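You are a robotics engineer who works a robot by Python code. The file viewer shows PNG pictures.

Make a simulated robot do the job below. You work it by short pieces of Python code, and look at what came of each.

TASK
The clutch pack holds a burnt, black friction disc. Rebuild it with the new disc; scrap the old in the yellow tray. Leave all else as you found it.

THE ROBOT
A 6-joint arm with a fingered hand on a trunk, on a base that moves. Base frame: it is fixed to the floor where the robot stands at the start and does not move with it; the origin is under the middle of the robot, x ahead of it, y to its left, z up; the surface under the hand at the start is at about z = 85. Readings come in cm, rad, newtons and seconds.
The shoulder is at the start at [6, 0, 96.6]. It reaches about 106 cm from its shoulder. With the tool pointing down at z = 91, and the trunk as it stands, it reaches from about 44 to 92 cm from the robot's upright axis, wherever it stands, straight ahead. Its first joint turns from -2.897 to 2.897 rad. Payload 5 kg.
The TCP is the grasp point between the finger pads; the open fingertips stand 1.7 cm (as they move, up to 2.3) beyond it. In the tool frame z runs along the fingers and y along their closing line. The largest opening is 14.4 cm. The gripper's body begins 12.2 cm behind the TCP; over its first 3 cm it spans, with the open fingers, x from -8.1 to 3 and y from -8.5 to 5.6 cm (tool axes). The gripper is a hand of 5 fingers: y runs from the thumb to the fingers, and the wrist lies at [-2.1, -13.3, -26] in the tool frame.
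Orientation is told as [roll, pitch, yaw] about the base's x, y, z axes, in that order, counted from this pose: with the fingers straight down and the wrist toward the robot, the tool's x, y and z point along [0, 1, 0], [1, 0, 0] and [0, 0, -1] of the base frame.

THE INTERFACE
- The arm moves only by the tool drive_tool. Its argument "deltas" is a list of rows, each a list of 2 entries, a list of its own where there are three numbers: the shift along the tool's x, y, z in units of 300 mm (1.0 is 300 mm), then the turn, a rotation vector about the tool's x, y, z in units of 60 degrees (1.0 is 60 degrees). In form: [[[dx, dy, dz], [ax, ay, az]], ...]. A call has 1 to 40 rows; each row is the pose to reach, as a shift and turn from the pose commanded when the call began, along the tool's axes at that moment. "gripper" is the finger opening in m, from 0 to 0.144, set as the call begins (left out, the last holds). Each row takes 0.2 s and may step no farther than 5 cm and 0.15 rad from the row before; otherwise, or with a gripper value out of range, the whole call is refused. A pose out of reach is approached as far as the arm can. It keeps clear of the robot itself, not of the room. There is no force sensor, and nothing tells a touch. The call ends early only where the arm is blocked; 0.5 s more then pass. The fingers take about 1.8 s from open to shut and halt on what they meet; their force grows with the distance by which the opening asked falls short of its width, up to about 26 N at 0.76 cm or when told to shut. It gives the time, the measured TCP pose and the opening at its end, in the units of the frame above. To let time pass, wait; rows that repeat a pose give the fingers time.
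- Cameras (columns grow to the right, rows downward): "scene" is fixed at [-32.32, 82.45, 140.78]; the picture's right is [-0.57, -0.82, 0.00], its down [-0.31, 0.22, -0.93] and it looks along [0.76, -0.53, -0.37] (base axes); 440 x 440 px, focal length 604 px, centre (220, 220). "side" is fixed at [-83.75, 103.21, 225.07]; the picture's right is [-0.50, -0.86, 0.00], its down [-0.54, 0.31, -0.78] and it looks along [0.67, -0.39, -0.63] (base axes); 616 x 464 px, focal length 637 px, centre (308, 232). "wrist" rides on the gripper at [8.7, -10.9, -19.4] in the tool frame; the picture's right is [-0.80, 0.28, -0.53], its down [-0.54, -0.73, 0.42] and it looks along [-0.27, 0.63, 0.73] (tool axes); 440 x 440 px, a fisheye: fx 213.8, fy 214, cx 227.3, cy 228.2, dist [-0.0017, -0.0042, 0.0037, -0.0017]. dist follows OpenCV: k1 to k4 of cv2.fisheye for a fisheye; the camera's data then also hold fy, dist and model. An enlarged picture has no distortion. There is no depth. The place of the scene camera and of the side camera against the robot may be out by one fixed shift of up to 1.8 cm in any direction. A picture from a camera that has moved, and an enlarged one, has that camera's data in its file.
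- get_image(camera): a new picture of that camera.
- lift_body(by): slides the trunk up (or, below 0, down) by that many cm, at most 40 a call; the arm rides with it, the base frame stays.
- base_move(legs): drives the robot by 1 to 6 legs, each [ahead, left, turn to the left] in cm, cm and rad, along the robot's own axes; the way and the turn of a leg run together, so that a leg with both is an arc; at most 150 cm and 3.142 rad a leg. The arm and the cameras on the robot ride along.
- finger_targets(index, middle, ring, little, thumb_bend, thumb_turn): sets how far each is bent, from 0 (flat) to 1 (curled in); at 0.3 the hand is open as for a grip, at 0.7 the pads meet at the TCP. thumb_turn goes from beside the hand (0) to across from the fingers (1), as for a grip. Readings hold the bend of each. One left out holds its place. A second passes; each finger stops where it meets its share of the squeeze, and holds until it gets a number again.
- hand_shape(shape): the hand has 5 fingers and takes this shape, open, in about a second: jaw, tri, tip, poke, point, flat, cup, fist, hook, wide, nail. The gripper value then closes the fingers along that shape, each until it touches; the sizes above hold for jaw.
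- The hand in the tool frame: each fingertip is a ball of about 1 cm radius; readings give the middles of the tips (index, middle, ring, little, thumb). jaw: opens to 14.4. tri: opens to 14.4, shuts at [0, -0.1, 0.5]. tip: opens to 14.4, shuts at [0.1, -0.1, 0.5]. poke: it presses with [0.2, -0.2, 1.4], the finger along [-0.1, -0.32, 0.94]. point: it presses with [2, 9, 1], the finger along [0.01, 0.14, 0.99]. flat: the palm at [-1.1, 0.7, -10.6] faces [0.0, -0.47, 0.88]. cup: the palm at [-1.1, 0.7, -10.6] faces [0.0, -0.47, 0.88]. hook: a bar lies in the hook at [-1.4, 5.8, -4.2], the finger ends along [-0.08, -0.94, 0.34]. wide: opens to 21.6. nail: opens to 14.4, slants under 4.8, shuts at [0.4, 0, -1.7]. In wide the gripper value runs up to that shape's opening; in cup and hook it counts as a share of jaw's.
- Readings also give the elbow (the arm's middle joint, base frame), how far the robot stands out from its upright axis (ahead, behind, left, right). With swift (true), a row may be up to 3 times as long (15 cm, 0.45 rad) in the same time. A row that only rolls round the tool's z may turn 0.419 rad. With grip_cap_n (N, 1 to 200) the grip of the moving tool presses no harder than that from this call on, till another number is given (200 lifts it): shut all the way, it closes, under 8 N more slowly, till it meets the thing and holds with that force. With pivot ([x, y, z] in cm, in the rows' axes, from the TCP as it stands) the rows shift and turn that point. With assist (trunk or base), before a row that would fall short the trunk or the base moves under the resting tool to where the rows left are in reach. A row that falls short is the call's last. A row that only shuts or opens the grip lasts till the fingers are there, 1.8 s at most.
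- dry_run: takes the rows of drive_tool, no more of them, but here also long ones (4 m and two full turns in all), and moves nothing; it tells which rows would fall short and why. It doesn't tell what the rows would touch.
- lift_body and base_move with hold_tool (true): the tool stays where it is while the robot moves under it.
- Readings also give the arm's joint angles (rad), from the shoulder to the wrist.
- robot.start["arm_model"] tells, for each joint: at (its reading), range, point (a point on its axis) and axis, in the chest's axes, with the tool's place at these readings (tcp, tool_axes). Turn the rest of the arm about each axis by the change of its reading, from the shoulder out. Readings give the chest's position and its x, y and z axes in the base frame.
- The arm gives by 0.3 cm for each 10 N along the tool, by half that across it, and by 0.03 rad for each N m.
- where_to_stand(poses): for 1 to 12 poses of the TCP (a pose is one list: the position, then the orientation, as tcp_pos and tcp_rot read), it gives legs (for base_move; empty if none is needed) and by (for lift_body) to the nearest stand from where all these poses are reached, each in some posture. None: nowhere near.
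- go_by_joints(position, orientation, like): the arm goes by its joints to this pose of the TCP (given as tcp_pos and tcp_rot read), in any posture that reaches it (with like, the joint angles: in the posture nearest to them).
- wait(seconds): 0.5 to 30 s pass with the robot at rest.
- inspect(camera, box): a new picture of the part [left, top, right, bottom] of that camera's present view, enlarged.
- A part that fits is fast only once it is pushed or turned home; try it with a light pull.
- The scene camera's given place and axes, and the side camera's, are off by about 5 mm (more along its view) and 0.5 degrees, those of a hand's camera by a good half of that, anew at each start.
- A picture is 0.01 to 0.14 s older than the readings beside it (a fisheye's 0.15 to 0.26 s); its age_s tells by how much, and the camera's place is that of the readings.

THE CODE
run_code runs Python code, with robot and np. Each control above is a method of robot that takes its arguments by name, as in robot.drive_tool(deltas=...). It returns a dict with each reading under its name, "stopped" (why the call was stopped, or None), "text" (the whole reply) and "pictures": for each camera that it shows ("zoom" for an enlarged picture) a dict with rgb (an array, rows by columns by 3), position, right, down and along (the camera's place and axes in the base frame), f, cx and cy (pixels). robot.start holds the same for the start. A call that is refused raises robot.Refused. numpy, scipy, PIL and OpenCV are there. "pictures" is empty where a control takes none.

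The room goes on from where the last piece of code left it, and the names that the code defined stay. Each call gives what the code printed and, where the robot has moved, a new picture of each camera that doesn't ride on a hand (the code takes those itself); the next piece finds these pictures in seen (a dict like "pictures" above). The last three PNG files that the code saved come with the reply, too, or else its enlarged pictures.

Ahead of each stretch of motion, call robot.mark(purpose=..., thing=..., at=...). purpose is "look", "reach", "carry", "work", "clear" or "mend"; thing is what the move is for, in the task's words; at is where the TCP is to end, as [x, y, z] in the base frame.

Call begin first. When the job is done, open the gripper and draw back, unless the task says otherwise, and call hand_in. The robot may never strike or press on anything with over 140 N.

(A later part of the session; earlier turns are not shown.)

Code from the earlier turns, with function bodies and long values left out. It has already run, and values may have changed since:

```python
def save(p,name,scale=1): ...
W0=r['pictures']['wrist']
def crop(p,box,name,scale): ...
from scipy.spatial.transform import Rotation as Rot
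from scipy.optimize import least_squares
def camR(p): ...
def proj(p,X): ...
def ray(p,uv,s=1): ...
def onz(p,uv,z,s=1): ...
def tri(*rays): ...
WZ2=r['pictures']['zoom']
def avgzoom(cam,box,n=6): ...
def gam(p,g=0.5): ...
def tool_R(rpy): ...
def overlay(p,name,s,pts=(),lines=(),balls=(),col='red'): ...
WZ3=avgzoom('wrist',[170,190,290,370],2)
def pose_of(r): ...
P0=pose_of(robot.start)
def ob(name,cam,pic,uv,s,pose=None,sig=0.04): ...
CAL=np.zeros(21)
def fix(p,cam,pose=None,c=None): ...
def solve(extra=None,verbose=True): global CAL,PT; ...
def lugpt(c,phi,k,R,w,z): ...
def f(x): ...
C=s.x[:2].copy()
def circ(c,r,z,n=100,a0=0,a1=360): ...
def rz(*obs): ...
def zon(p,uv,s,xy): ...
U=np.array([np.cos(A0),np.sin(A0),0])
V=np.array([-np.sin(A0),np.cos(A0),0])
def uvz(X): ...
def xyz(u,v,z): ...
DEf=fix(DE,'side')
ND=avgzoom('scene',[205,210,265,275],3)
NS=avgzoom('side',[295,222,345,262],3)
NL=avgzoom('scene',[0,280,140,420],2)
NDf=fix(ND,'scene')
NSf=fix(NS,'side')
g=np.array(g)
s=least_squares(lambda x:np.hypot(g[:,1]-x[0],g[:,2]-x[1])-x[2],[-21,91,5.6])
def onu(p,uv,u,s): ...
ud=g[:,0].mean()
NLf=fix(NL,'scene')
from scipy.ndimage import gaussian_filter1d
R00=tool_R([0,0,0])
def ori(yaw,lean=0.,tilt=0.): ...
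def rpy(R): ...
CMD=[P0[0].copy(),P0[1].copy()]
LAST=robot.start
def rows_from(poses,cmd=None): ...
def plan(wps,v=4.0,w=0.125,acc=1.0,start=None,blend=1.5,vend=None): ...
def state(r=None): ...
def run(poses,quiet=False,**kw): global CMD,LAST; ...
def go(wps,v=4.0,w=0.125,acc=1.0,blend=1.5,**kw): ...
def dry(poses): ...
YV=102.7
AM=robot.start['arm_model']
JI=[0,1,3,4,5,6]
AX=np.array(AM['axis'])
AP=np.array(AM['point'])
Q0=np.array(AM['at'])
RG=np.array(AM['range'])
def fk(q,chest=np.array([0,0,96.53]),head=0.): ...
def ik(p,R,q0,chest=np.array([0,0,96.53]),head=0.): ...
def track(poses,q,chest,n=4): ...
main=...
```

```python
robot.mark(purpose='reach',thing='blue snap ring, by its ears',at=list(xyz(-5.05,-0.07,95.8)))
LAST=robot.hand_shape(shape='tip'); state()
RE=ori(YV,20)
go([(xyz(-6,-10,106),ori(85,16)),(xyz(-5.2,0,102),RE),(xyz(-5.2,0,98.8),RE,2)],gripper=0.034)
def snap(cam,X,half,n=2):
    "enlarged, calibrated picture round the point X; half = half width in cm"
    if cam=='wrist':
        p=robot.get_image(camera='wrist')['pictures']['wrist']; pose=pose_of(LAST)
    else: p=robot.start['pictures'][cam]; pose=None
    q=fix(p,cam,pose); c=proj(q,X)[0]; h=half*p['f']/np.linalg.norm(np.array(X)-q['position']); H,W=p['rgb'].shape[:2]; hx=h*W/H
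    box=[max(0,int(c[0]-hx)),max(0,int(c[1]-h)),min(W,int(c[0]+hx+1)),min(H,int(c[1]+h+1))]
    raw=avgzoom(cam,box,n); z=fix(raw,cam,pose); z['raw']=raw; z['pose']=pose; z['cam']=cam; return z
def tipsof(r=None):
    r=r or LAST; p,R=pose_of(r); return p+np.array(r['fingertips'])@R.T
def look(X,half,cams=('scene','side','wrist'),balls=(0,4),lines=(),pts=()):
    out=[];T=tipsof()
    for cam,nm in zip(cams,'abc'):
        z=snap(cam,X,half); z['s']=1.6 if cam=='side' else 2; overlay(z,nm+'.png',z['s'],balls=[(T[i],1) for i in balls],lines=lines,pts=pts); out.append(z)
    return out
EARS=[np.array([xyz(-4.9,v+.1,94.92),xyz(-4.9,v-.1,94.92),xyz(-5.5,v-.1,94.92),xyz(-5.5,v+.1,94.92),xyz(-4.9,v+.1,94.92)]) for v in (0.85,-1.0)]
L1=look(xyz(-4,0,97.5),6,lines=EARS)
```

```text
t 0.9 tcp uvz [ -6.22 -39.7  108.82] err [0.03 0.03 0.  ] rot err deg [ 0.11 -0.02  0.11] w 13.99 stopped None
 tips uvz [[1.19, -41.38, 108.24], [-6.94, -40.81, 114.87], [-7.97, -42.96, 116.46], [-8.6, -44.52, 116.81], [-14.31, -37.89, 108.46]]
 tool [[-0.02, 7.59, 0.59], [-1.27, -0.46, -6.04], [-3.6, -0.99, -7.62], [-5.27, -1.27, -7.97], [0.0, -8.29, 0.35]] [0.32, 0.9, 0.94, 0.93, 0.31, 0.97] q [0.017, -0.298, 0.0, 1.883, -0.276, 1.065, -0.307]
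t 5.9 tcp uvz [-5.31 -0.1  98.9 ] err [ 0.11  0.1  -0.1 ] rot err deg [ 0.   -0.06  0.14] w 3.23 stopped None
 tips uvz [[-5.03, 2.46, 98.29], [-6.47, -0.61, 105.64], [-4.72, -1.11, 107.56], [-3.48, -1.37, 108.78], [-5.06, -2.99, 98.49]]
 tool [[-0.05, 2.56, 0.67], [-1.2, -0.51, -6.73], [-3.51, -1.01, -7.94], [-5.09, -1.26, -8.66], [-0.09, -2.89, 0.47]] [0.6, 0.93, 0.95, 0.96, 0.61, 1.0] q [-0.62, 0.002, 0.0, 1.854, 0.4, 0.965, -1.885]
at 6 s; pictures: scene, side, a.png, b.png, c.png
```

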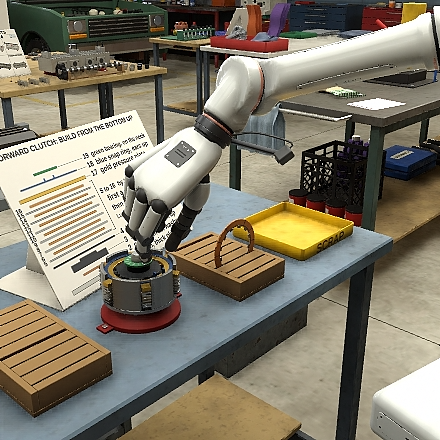

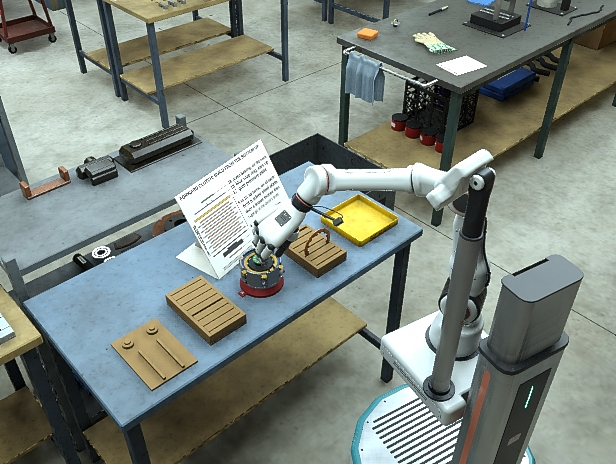

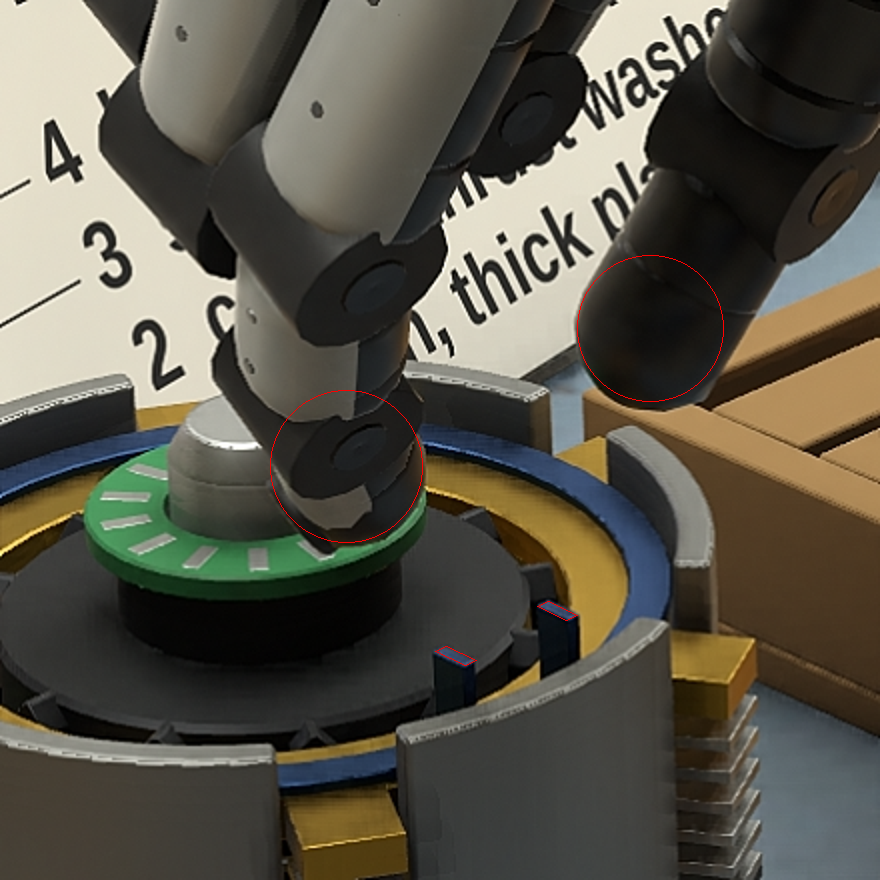

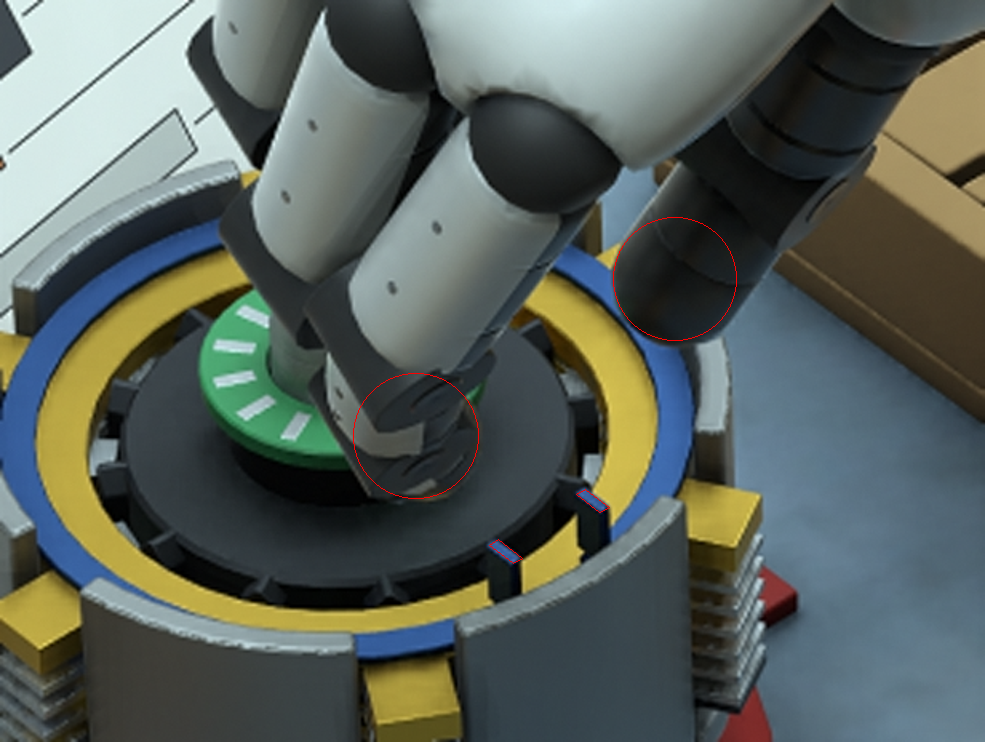

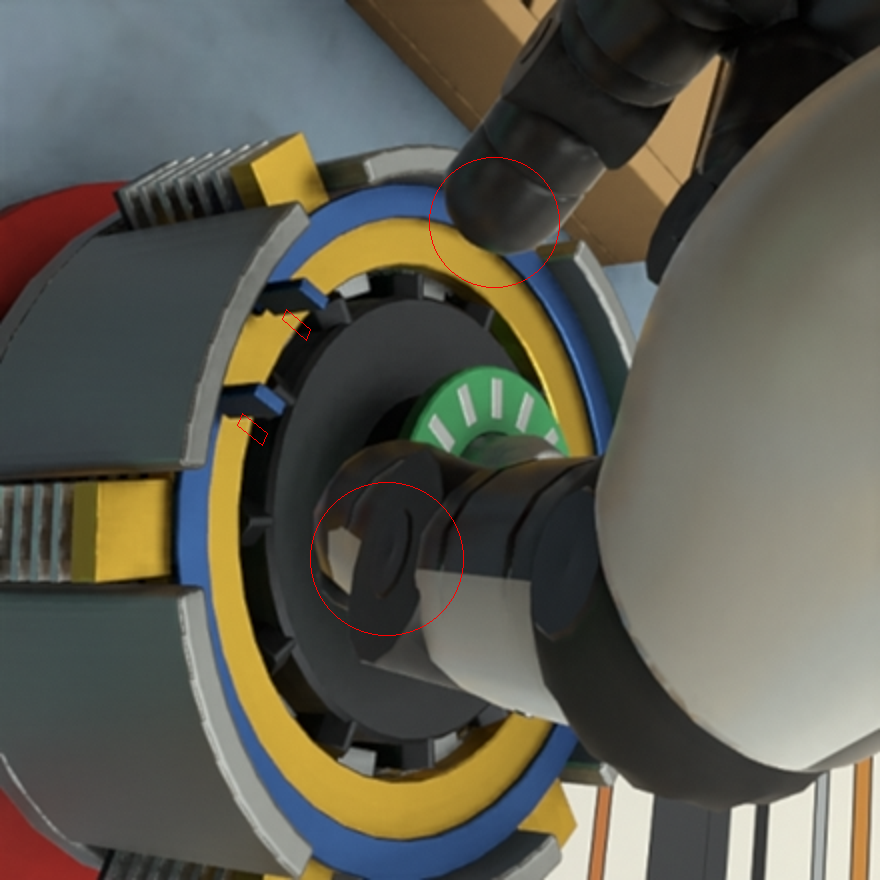

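```python
w=robot.get_image(camera='wrist'); print(w.keys()); W1=w['pictures']['wrist']
for nm,p,pose in [('W0',W0,P0),('WZ3',WZ3,P0),('WZ2',WZ2,P0),('W1',W1,pose_of(LAST)),('L1',L1[2]['raw'],pose_of(LAST))]:
    print(nm,pose[1].T@(p['position']-pose[0]),(camR(p)@pose[1]).round(3).tolist(),p['f'],p['cx'],p['cy'])
T=tipsof()
overlay(L1[2]['raw'],'a.png',2,balls=[(T[0],1),(T[4],1)],lines=EARS+[circ(C,6.43,94.5),circ(C,2.38,95.16)])
overlay(W1,'b.png',2.4,balls=[(T[0],1),(T[4],1)],lines=EARS+[circ(C,6.43,94.5),circ(C,2.38,95.16)])
```

```text
dict_keys(['stopped', 'text', 'taken', 'pictures'])
W0 [  8.7  -10.97 -19.21] [[-0.799, 0.284, -0.531], [-0.54, -0.728, 0.423], [-0.266, 0.624, 0.735]] 213.8 227.3 228.2
WZ3 [  8.7  -10.97 -19.21] [[-0.799, 0.284, -0.531], [-0.54, -0.728, 0.423], [-0.266, 0.624, 0.735]] 441.2 212.6 81.8
WZ2 [  8.7  -10.97 -19.21] [[-0.799, 0.284, -0.531], [-0.54, -0.728, 0.423], [-0.266, 0.624, 0.735]] 393.1 599.6 165.9
W1 [  8.79 -10.71 -19.28] [[-0.795, 0.285, -0.536], [-0.544, -0.725, 0.422], [-0.269, 0.627, 0.731]] 213.8 227.3 228.2
L1 [  8.79 -10.71 -19.28] [[-0.795, 0.285, -0.536], [-0.544, -0.725, 0.422], [-0.269, 0.627, 0.731]] 808.8 254.3 -14.5
at 6 s; pictures: a.png, b.png
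```

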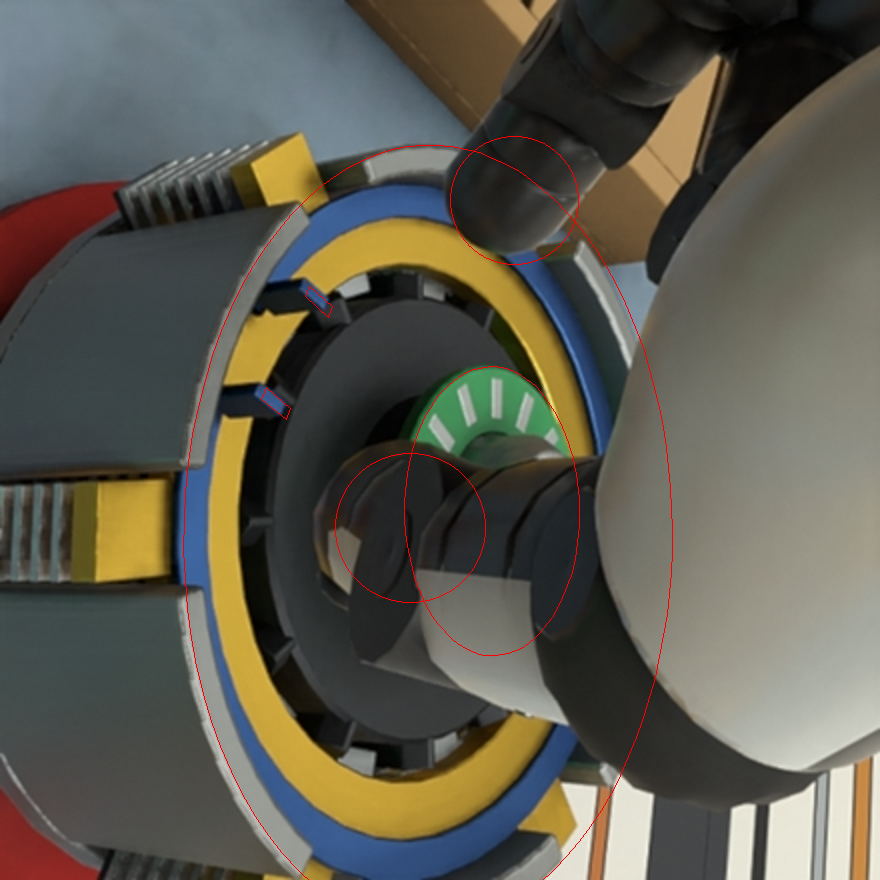

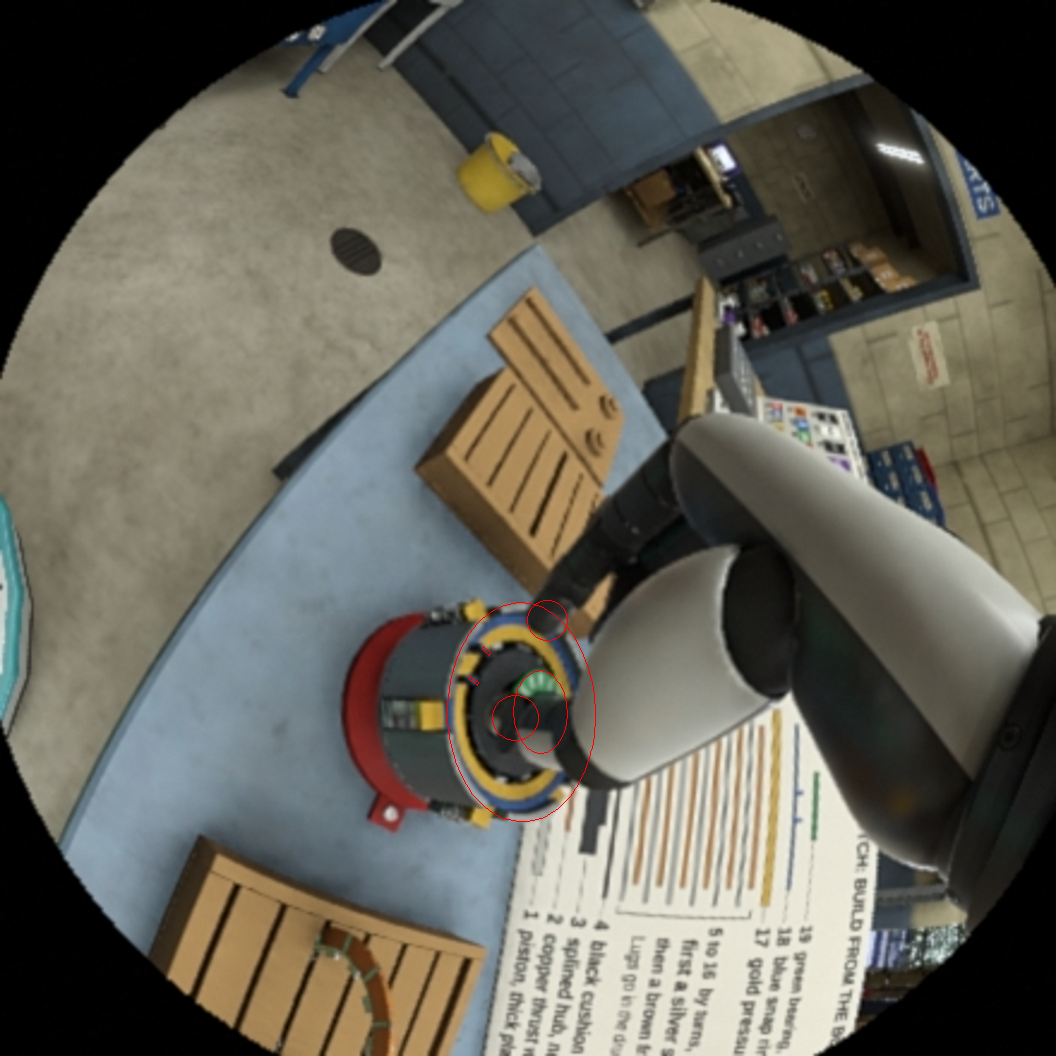

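```python
CAL[15:21]=0
go([(xyz(-5.22,0.08,95.9),RE,1.2)],acc=0.5)
L2=look(xyz(-5,0,95),3.5,lines=EARS)
```

```text
t 7.2 tcp uvz [-5.3  -0.14 96.03] err [ 0.08  0.22 -0.13] rot err deg [ 0.   -0.06  0.14] w 3.23 stopped None
 tips uvz [[-5.03, 2.42, 95.42], [-6.47, -0.64, 102.77], [-4.71, -1.15, 104.69], [-3.47, -1.4, 105.91], [-5.06, -3.03, 95.62]]
 tool [[-0.05, 2.56, 0.67], [-1.2, -0.51, -6.73], [-3.51, -1.01, -7.94], [-5.09, -1.26, -8.66], [-0.09, -2.89, 0.47]] [0.6, 0.93, 0.95, 0.96, 0.61, 1.0] q [-0.62, 0.021, 0.0, 1.904, 0.459, 0.902, -1.927]
at 7 s; pictures: scene, side, a.png, b.png, c.png
```

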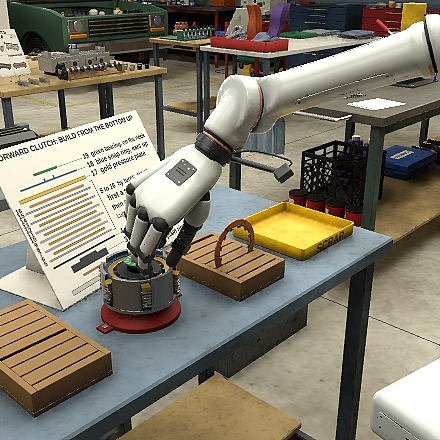

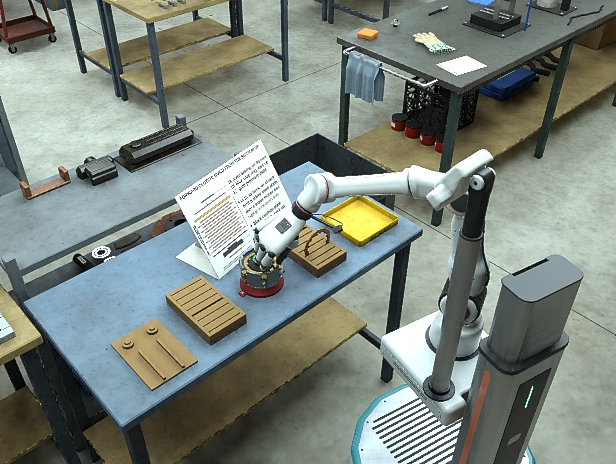

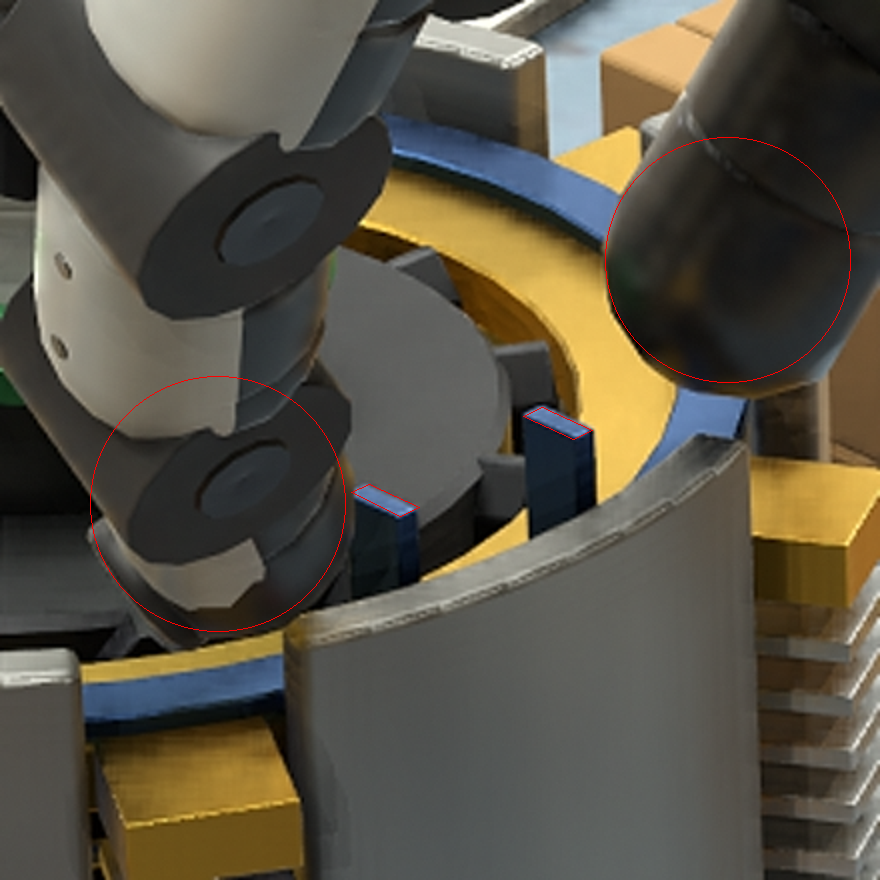

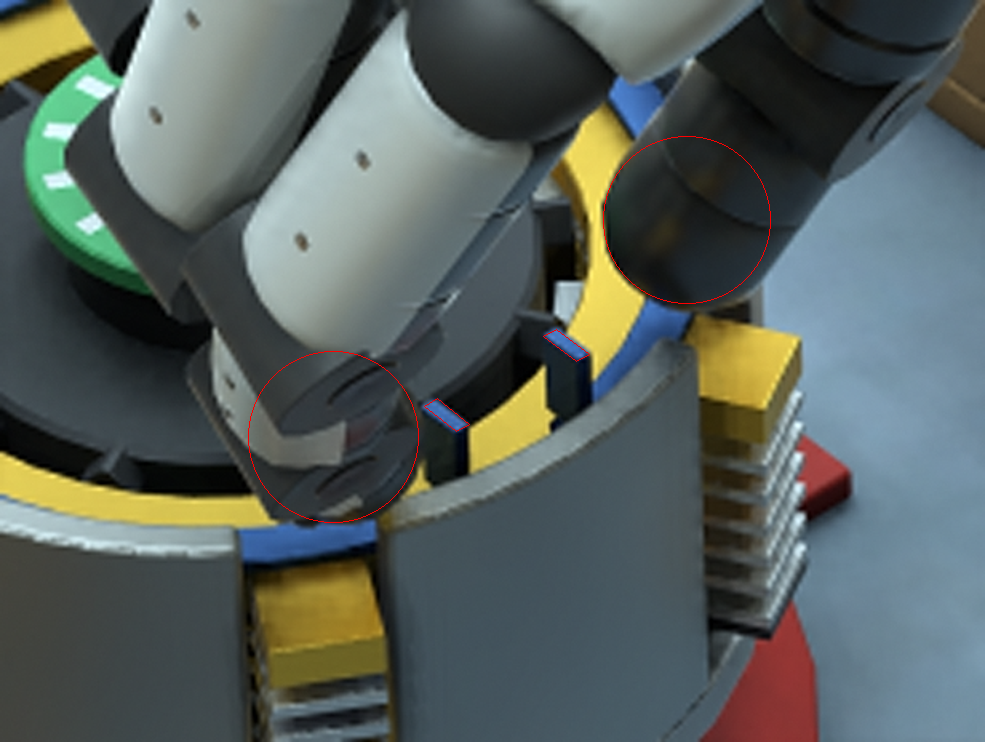

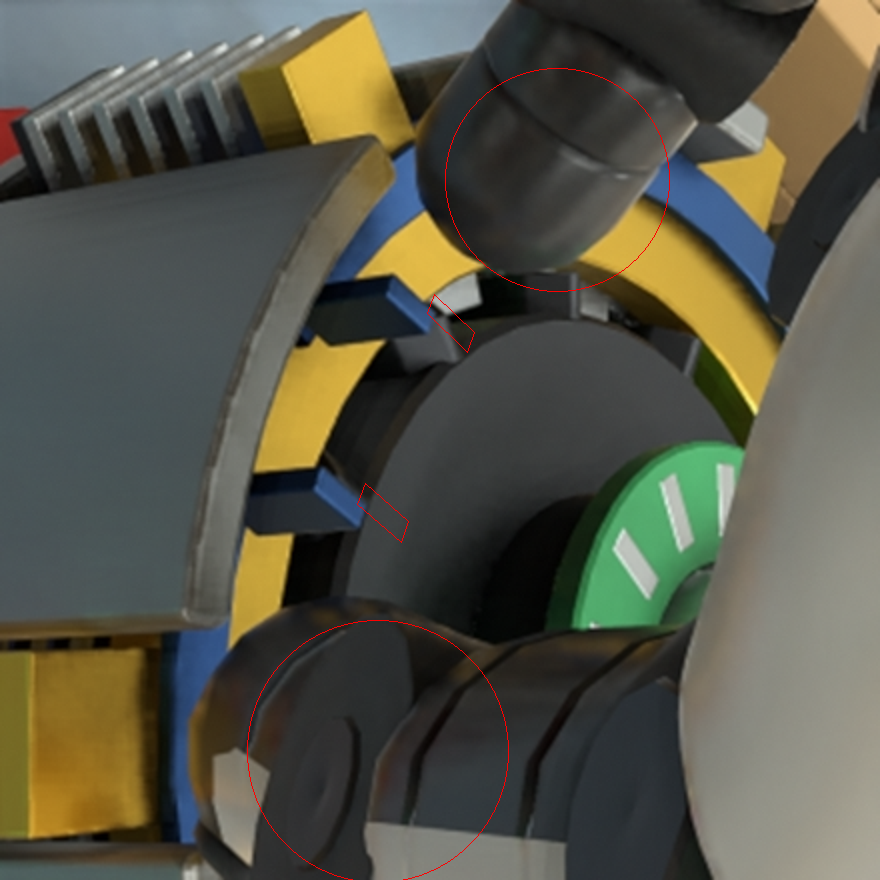

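```python
robot.mark(purpose='work',thing='blue snap ring: squeeze its ears',at=list(xyz(-5.0,0.2,95.9)))
p=xyz(-5.22,0.22,95.88)
run([(p,RE)]*6,gripper=0.0)
L3=look(xyz(-2,0,94.5),7,lines=[circ(C,5.2,93.77)])
```

```text
t 8.9 tcp uvz [-5.17  0.15 96.38] err [-0.05  0.07 -0.5 ] rot err deg [-0.23  0.05  0.03] w 0.92 stopped None
 tips uvz [[-5.19, 1.11, 95.9], [-6.58, -0.43, 103.52], [-4.64, -0.78, 105.32], [-3.54, -1.04, 106.67], [-5.13, -1.05, 96.09]]
 tool [[0.19, 0.96, 0.45], [-1.12, -0.55, -7.19], [-3.56, -0.9, -8.22], [-5.06, -1.15, -9.11], [0.06, -1.2, 0.28]] [0.7, 0.95, 0.97, 0.98, 0.68, 1.0] q [-0.621, 0.021, 0.0, 1.897, 0.461, 0.901, -1.923]
at 9 s; pictures: scene, side, a.png, b.png, c.png
```

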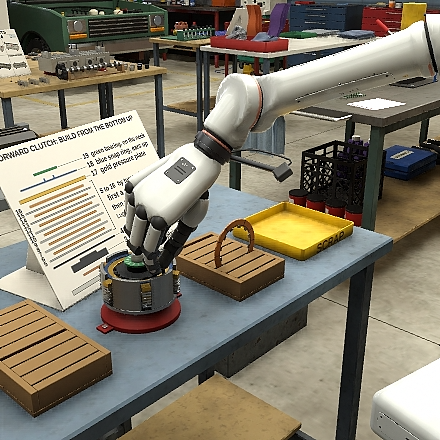

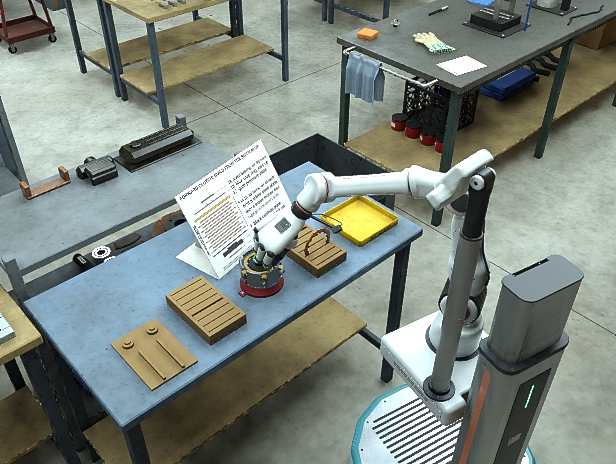

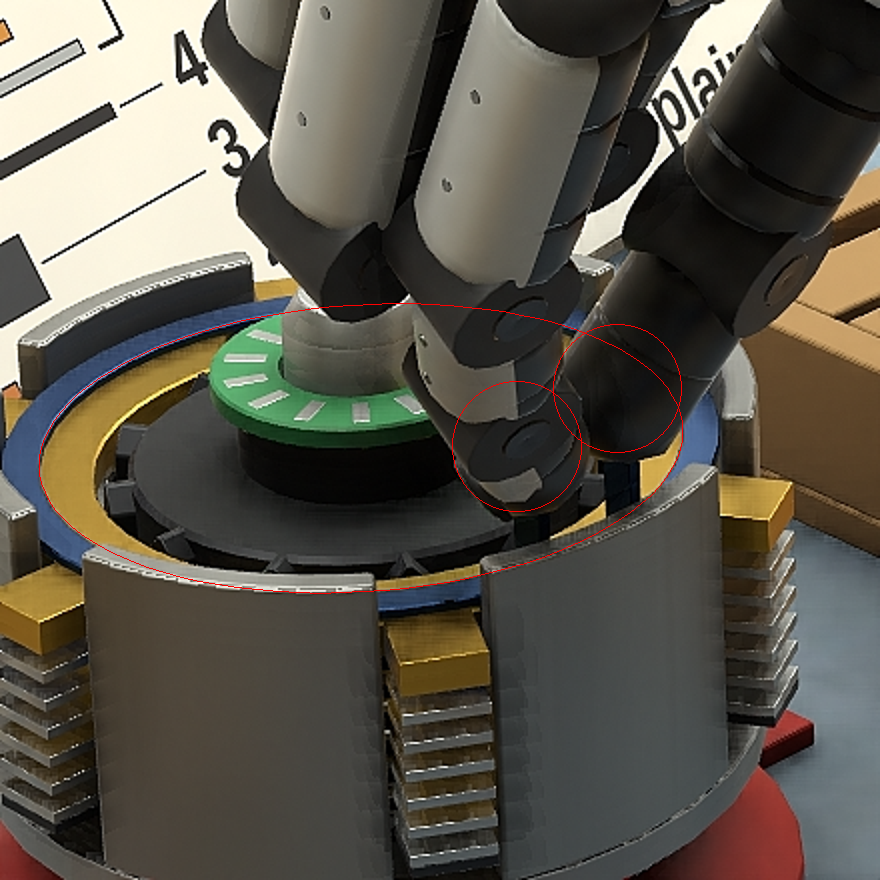

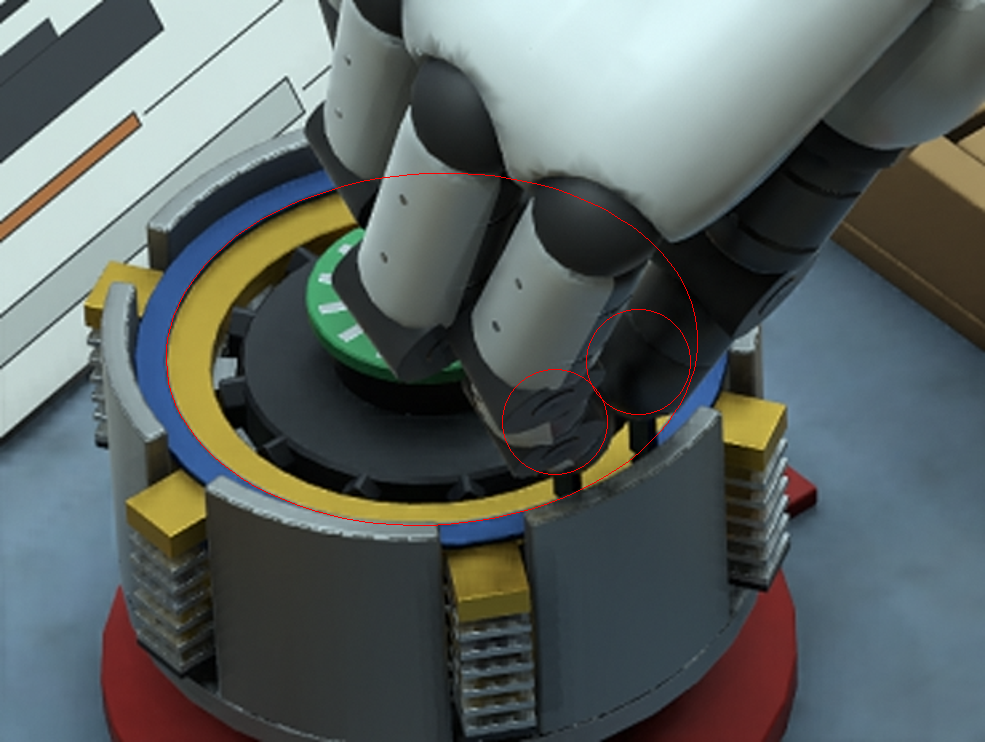

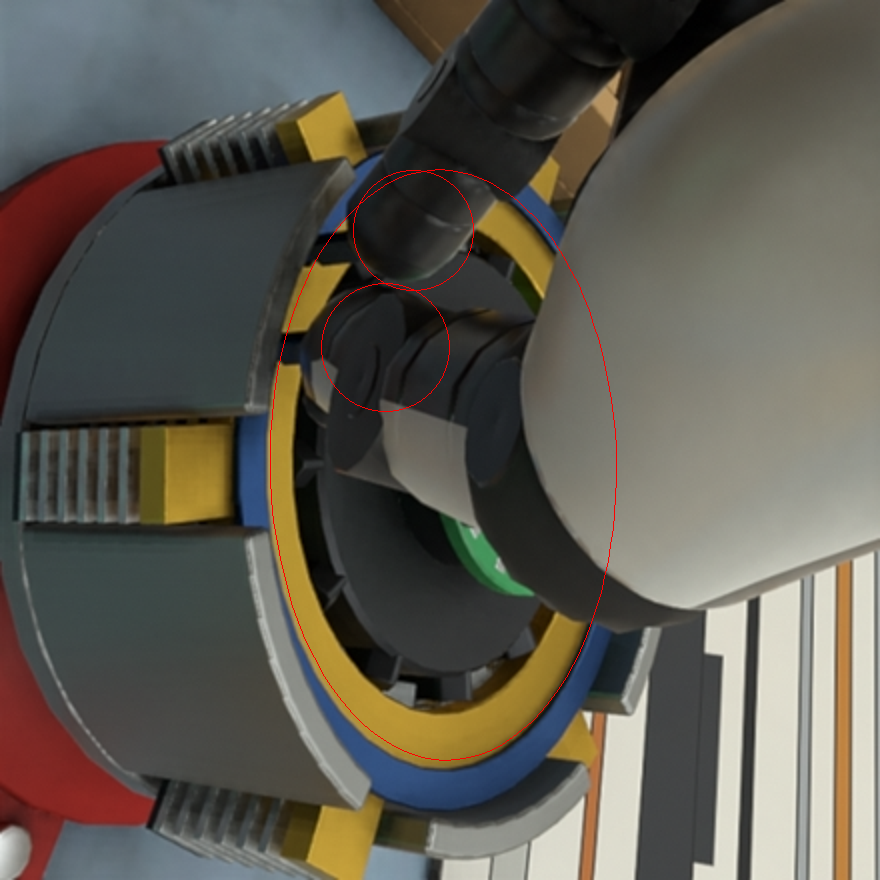

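```python
robot.mark(purpose='mend',thing='blue snap ring: regrip its ears lower',at=list(xyz(-4.88,0.2,95.6)))
RE=ori(YV,20,-2)
go([(xyz(-4.95,0.2,96.9),RE,1.0)],acc=0.8,quiet=True)
run([(xyz(-4.88,0.2,96.9),RE)],gripper=0.027,quiet=True)
go([(xyz(-4.88,0.2,95.6),RE,0.6)],acc=0.4)
L2=look(xyz(-5,0,95),3.5,lines=EARS)
```

```text
t 11.7 tcp uvz [-4.86  0.16 95.78] err [-0.02  0.04 -0.18] rot err deg [-0.24  0.1  -0.03] w 2.73 stopped None
 tips uvz [[-4.81, 2.39, 95.33], [-5.97, -0.6, 102.45], [-4.29, -1.05, 104.33], [-3.05, -1.25, 105.68], [-4.74, -2.32, 95.3]]
 tool [[0.11, 2.21, 0.53], [-1.25, -0.5, -6.67], [-3.47, -0.91, -7.88], [-5.1, -1.07, -8.73], [0.06, -2.5, 0.39]] [0.62, 0.93, 0.95, 0.96, 0.62, 1.0] q [-0.599, 0.031, 0.0, 1.913, 0.536, 0.906, -2.011]
at 12 s; pictures: scene, side, a.png, b.png, c.png
```

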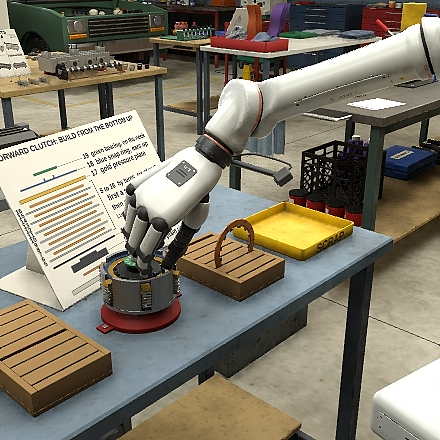

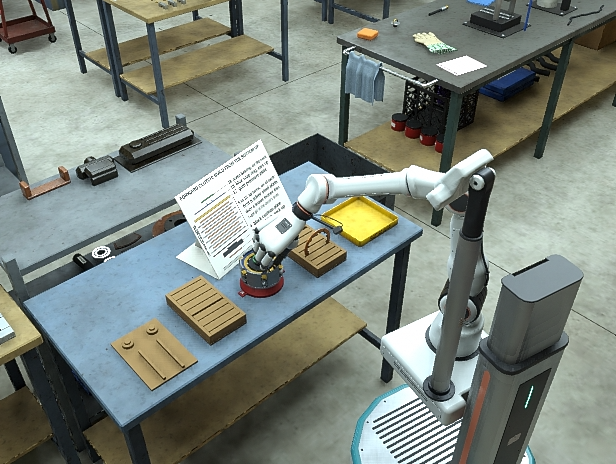

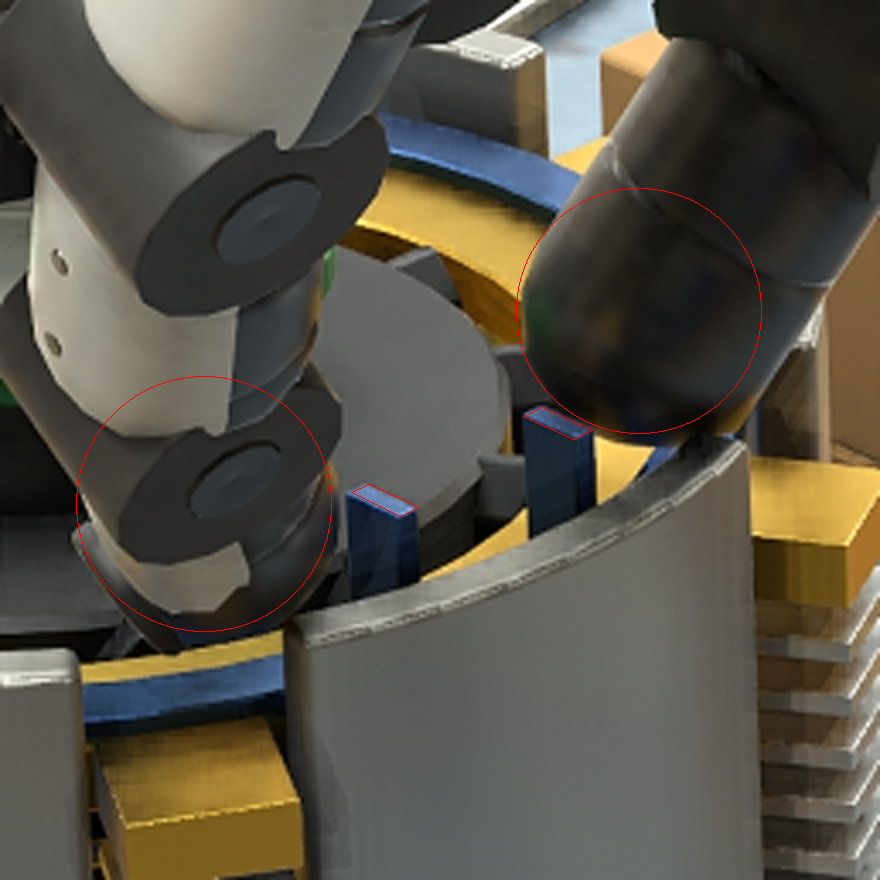

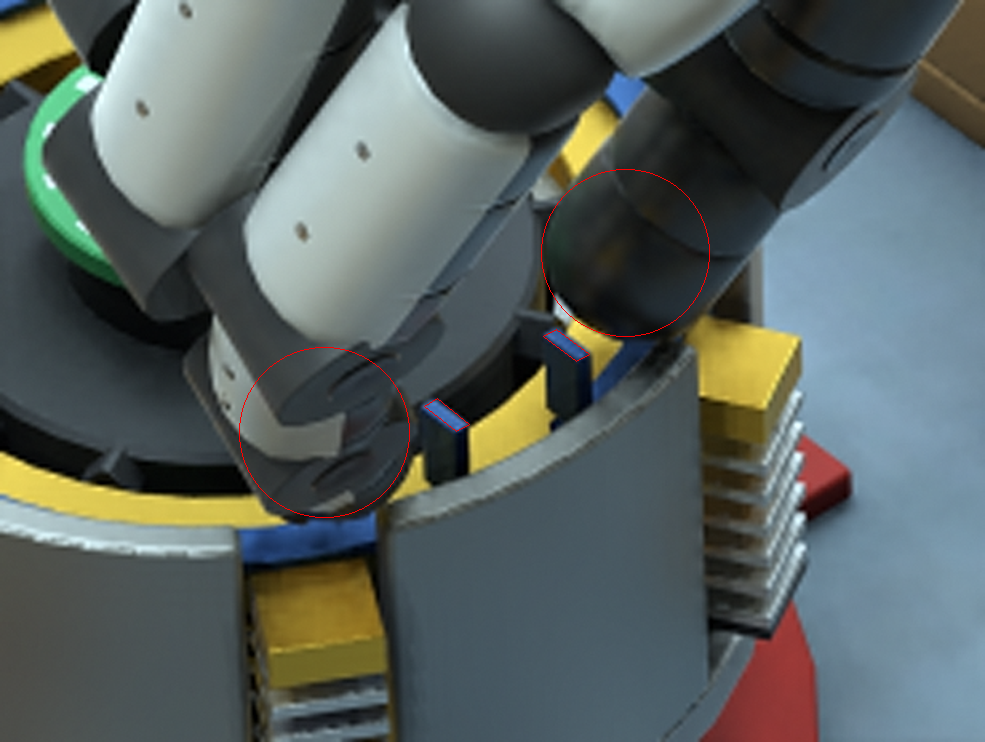

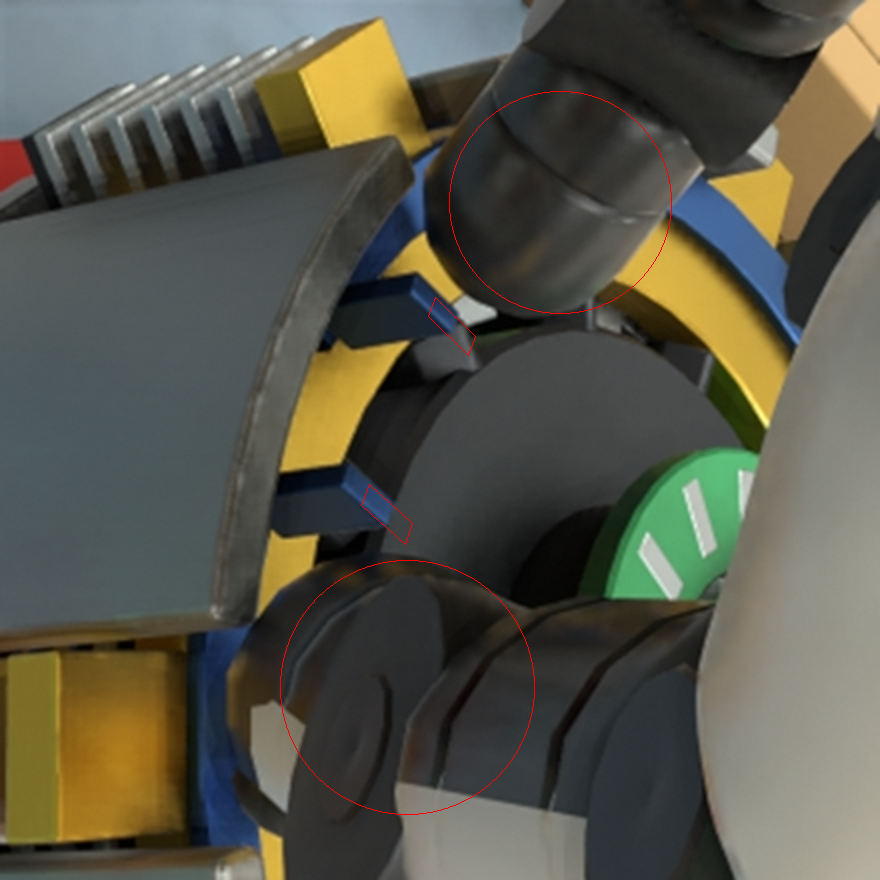

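```python
robot.mark(purpose='work',thing='blue snap ring: squeeze its ears',at=list(xyz(-4.72,0.18,95.4)))
p=xyz(-4.72,0.18,95.42)
run([(xyz(-4.74,0.18,95.56),RE),(p,RE)],quiet=True)
run([(p,RE)]*5,gripper=0.0,grip_cap_n=7)
L3=look(xyz(-5,0,95),3.5,lines=EARS)
```

```text
t 14.3 tcp uvz [-4.59  0.03 95.46] err [-0.13  0.15 -0.04] rot err deg [-0.18 -0.02 -0.04] w 1.54 stopped None
 tips uvz [[-4.46, 1.67, 94.96], [-6.2, -0.73, 103.38], [-4.39, -1.16, 105.23], [-3.09, -1.24, 106.49], [-4.33, -1.71, 95.05]]
 tool [[0.05, 1.62, 0.58], [-1.19, -0.45, -8.02], [-3.52, -0.84, -9.15], [-5.18, -0.9, -9.9], [-0.1, -1.76, 0.41]] [0.65, 0.99, 1.0, 1.0, 0.66, 1.0] q [-0.597, 0.042, 0.0, 1.908, 0.536, 0.904, -2.012]
at 14 s; pictures: scene, side, a.png, b.png, c.png
```

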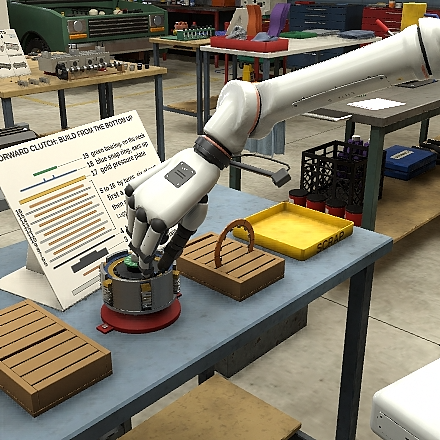

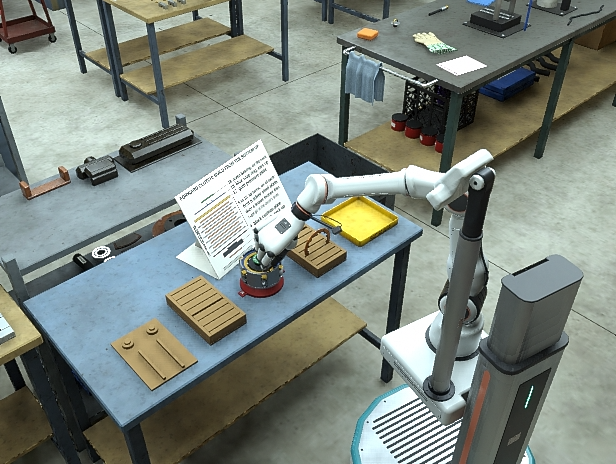

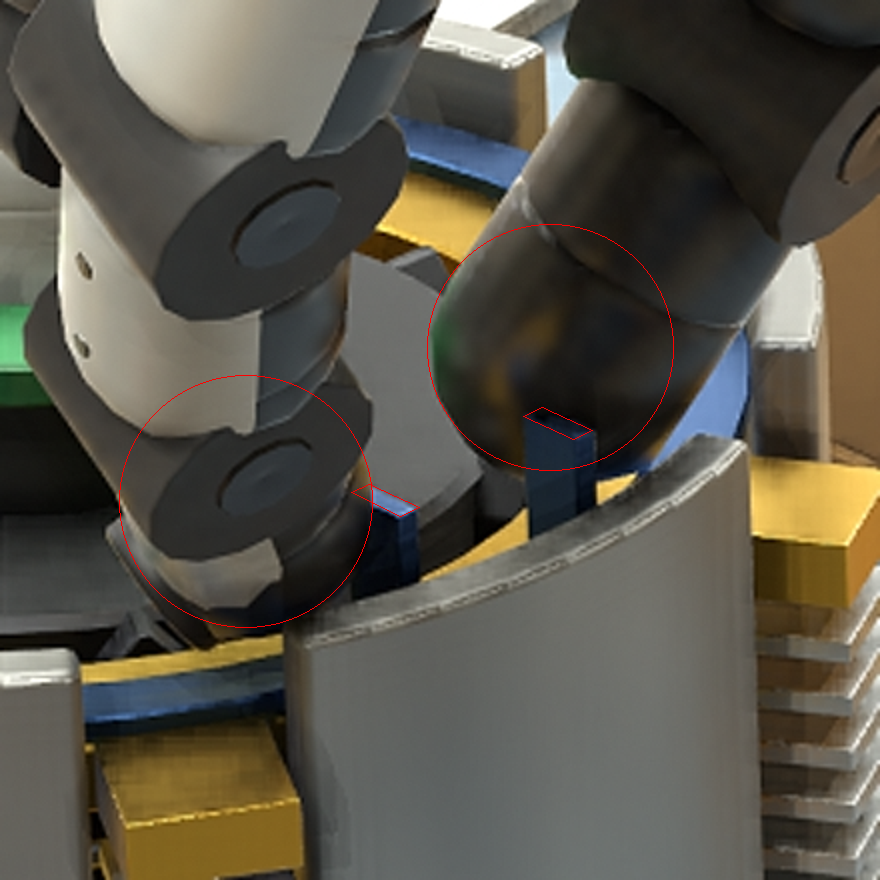

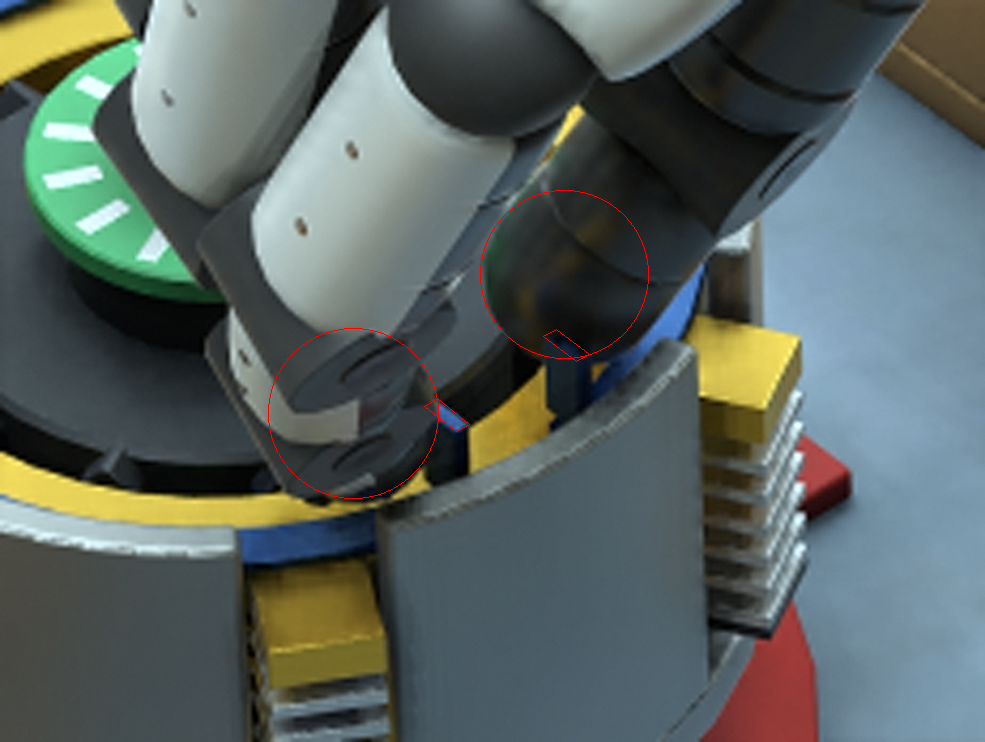

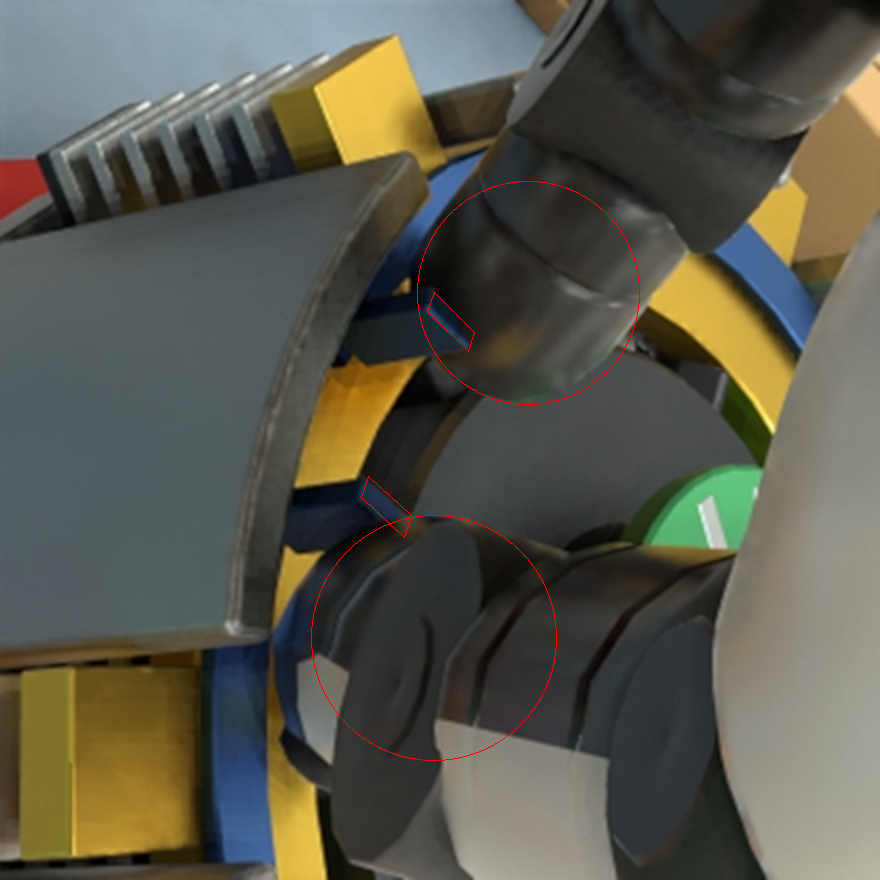

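```python
p=xyz(-5.15,0.18,95.38)
run([(xyz(-4.95,0.18,95.4),RE),(p,RE)])
run([(p,RE)]*3,gripper=0.0,grip_cap_n=14)
L3=look(xyz(-5,0,95),3.5,lines=EARS)
```

```text
t 14.9 tcp uvz [-4.75  0.14 95.57] err [-0.4   0.04 -0.19] rot err deg [-0.13  0.1   0.08] w 1.49 stopped None
 tips uvz [[-4.66, 1.98, 95.08], [-6.44, -0.49, 103.75], [-4.53, -0.77, 105.5], [-3.21, -1.03, 106.74], [-4.39, -1.65, 95.19]]
 tool [[0.08, 1.82, 0.56], [-1.22, -0.32, -8.28], [-3.62, -0.57, -9.28], [-5.29, -0.8, -10.0], [-0.21, -1.81, 0.41]] [0.65, 1.0, 1.0, 1.0, 0.66, 1.0] q [-0.599, 0.033, 0.0, 1.916, 0.539, 0.897, -2.012]
t 15.6 tcp uvz [-4.72  0.15 95.57] err [-0.43  0.03 -0.19] rot err deg [-0.13  0.1   0.08] w 1.34 stopped None
 tips uvz [[-4.62, 1.83, 95.04], [-6.41, -0.47, 103.75], [-4.5, -0.76, 105.5], [-3.17, -1.02, 106.74], [-4.36, -1.64, 95.19]]
 tool [[0.09, 1.66, 0.59], [-1.22, -0.32, -8.28], [-3.62, -0.57, -9.28], [-5.29, -0.8, -10.0], [-0.21, -1.81, 0.41]] [0.65, 1.0, 1.0, 1.0, 0.67, 1.0] q [-0.599, 0.033, 0.0, 1.916, 0.539, 0.897, -2.012]
at 16 s; pictures: scene, side, a.png, b.png, c.png
```

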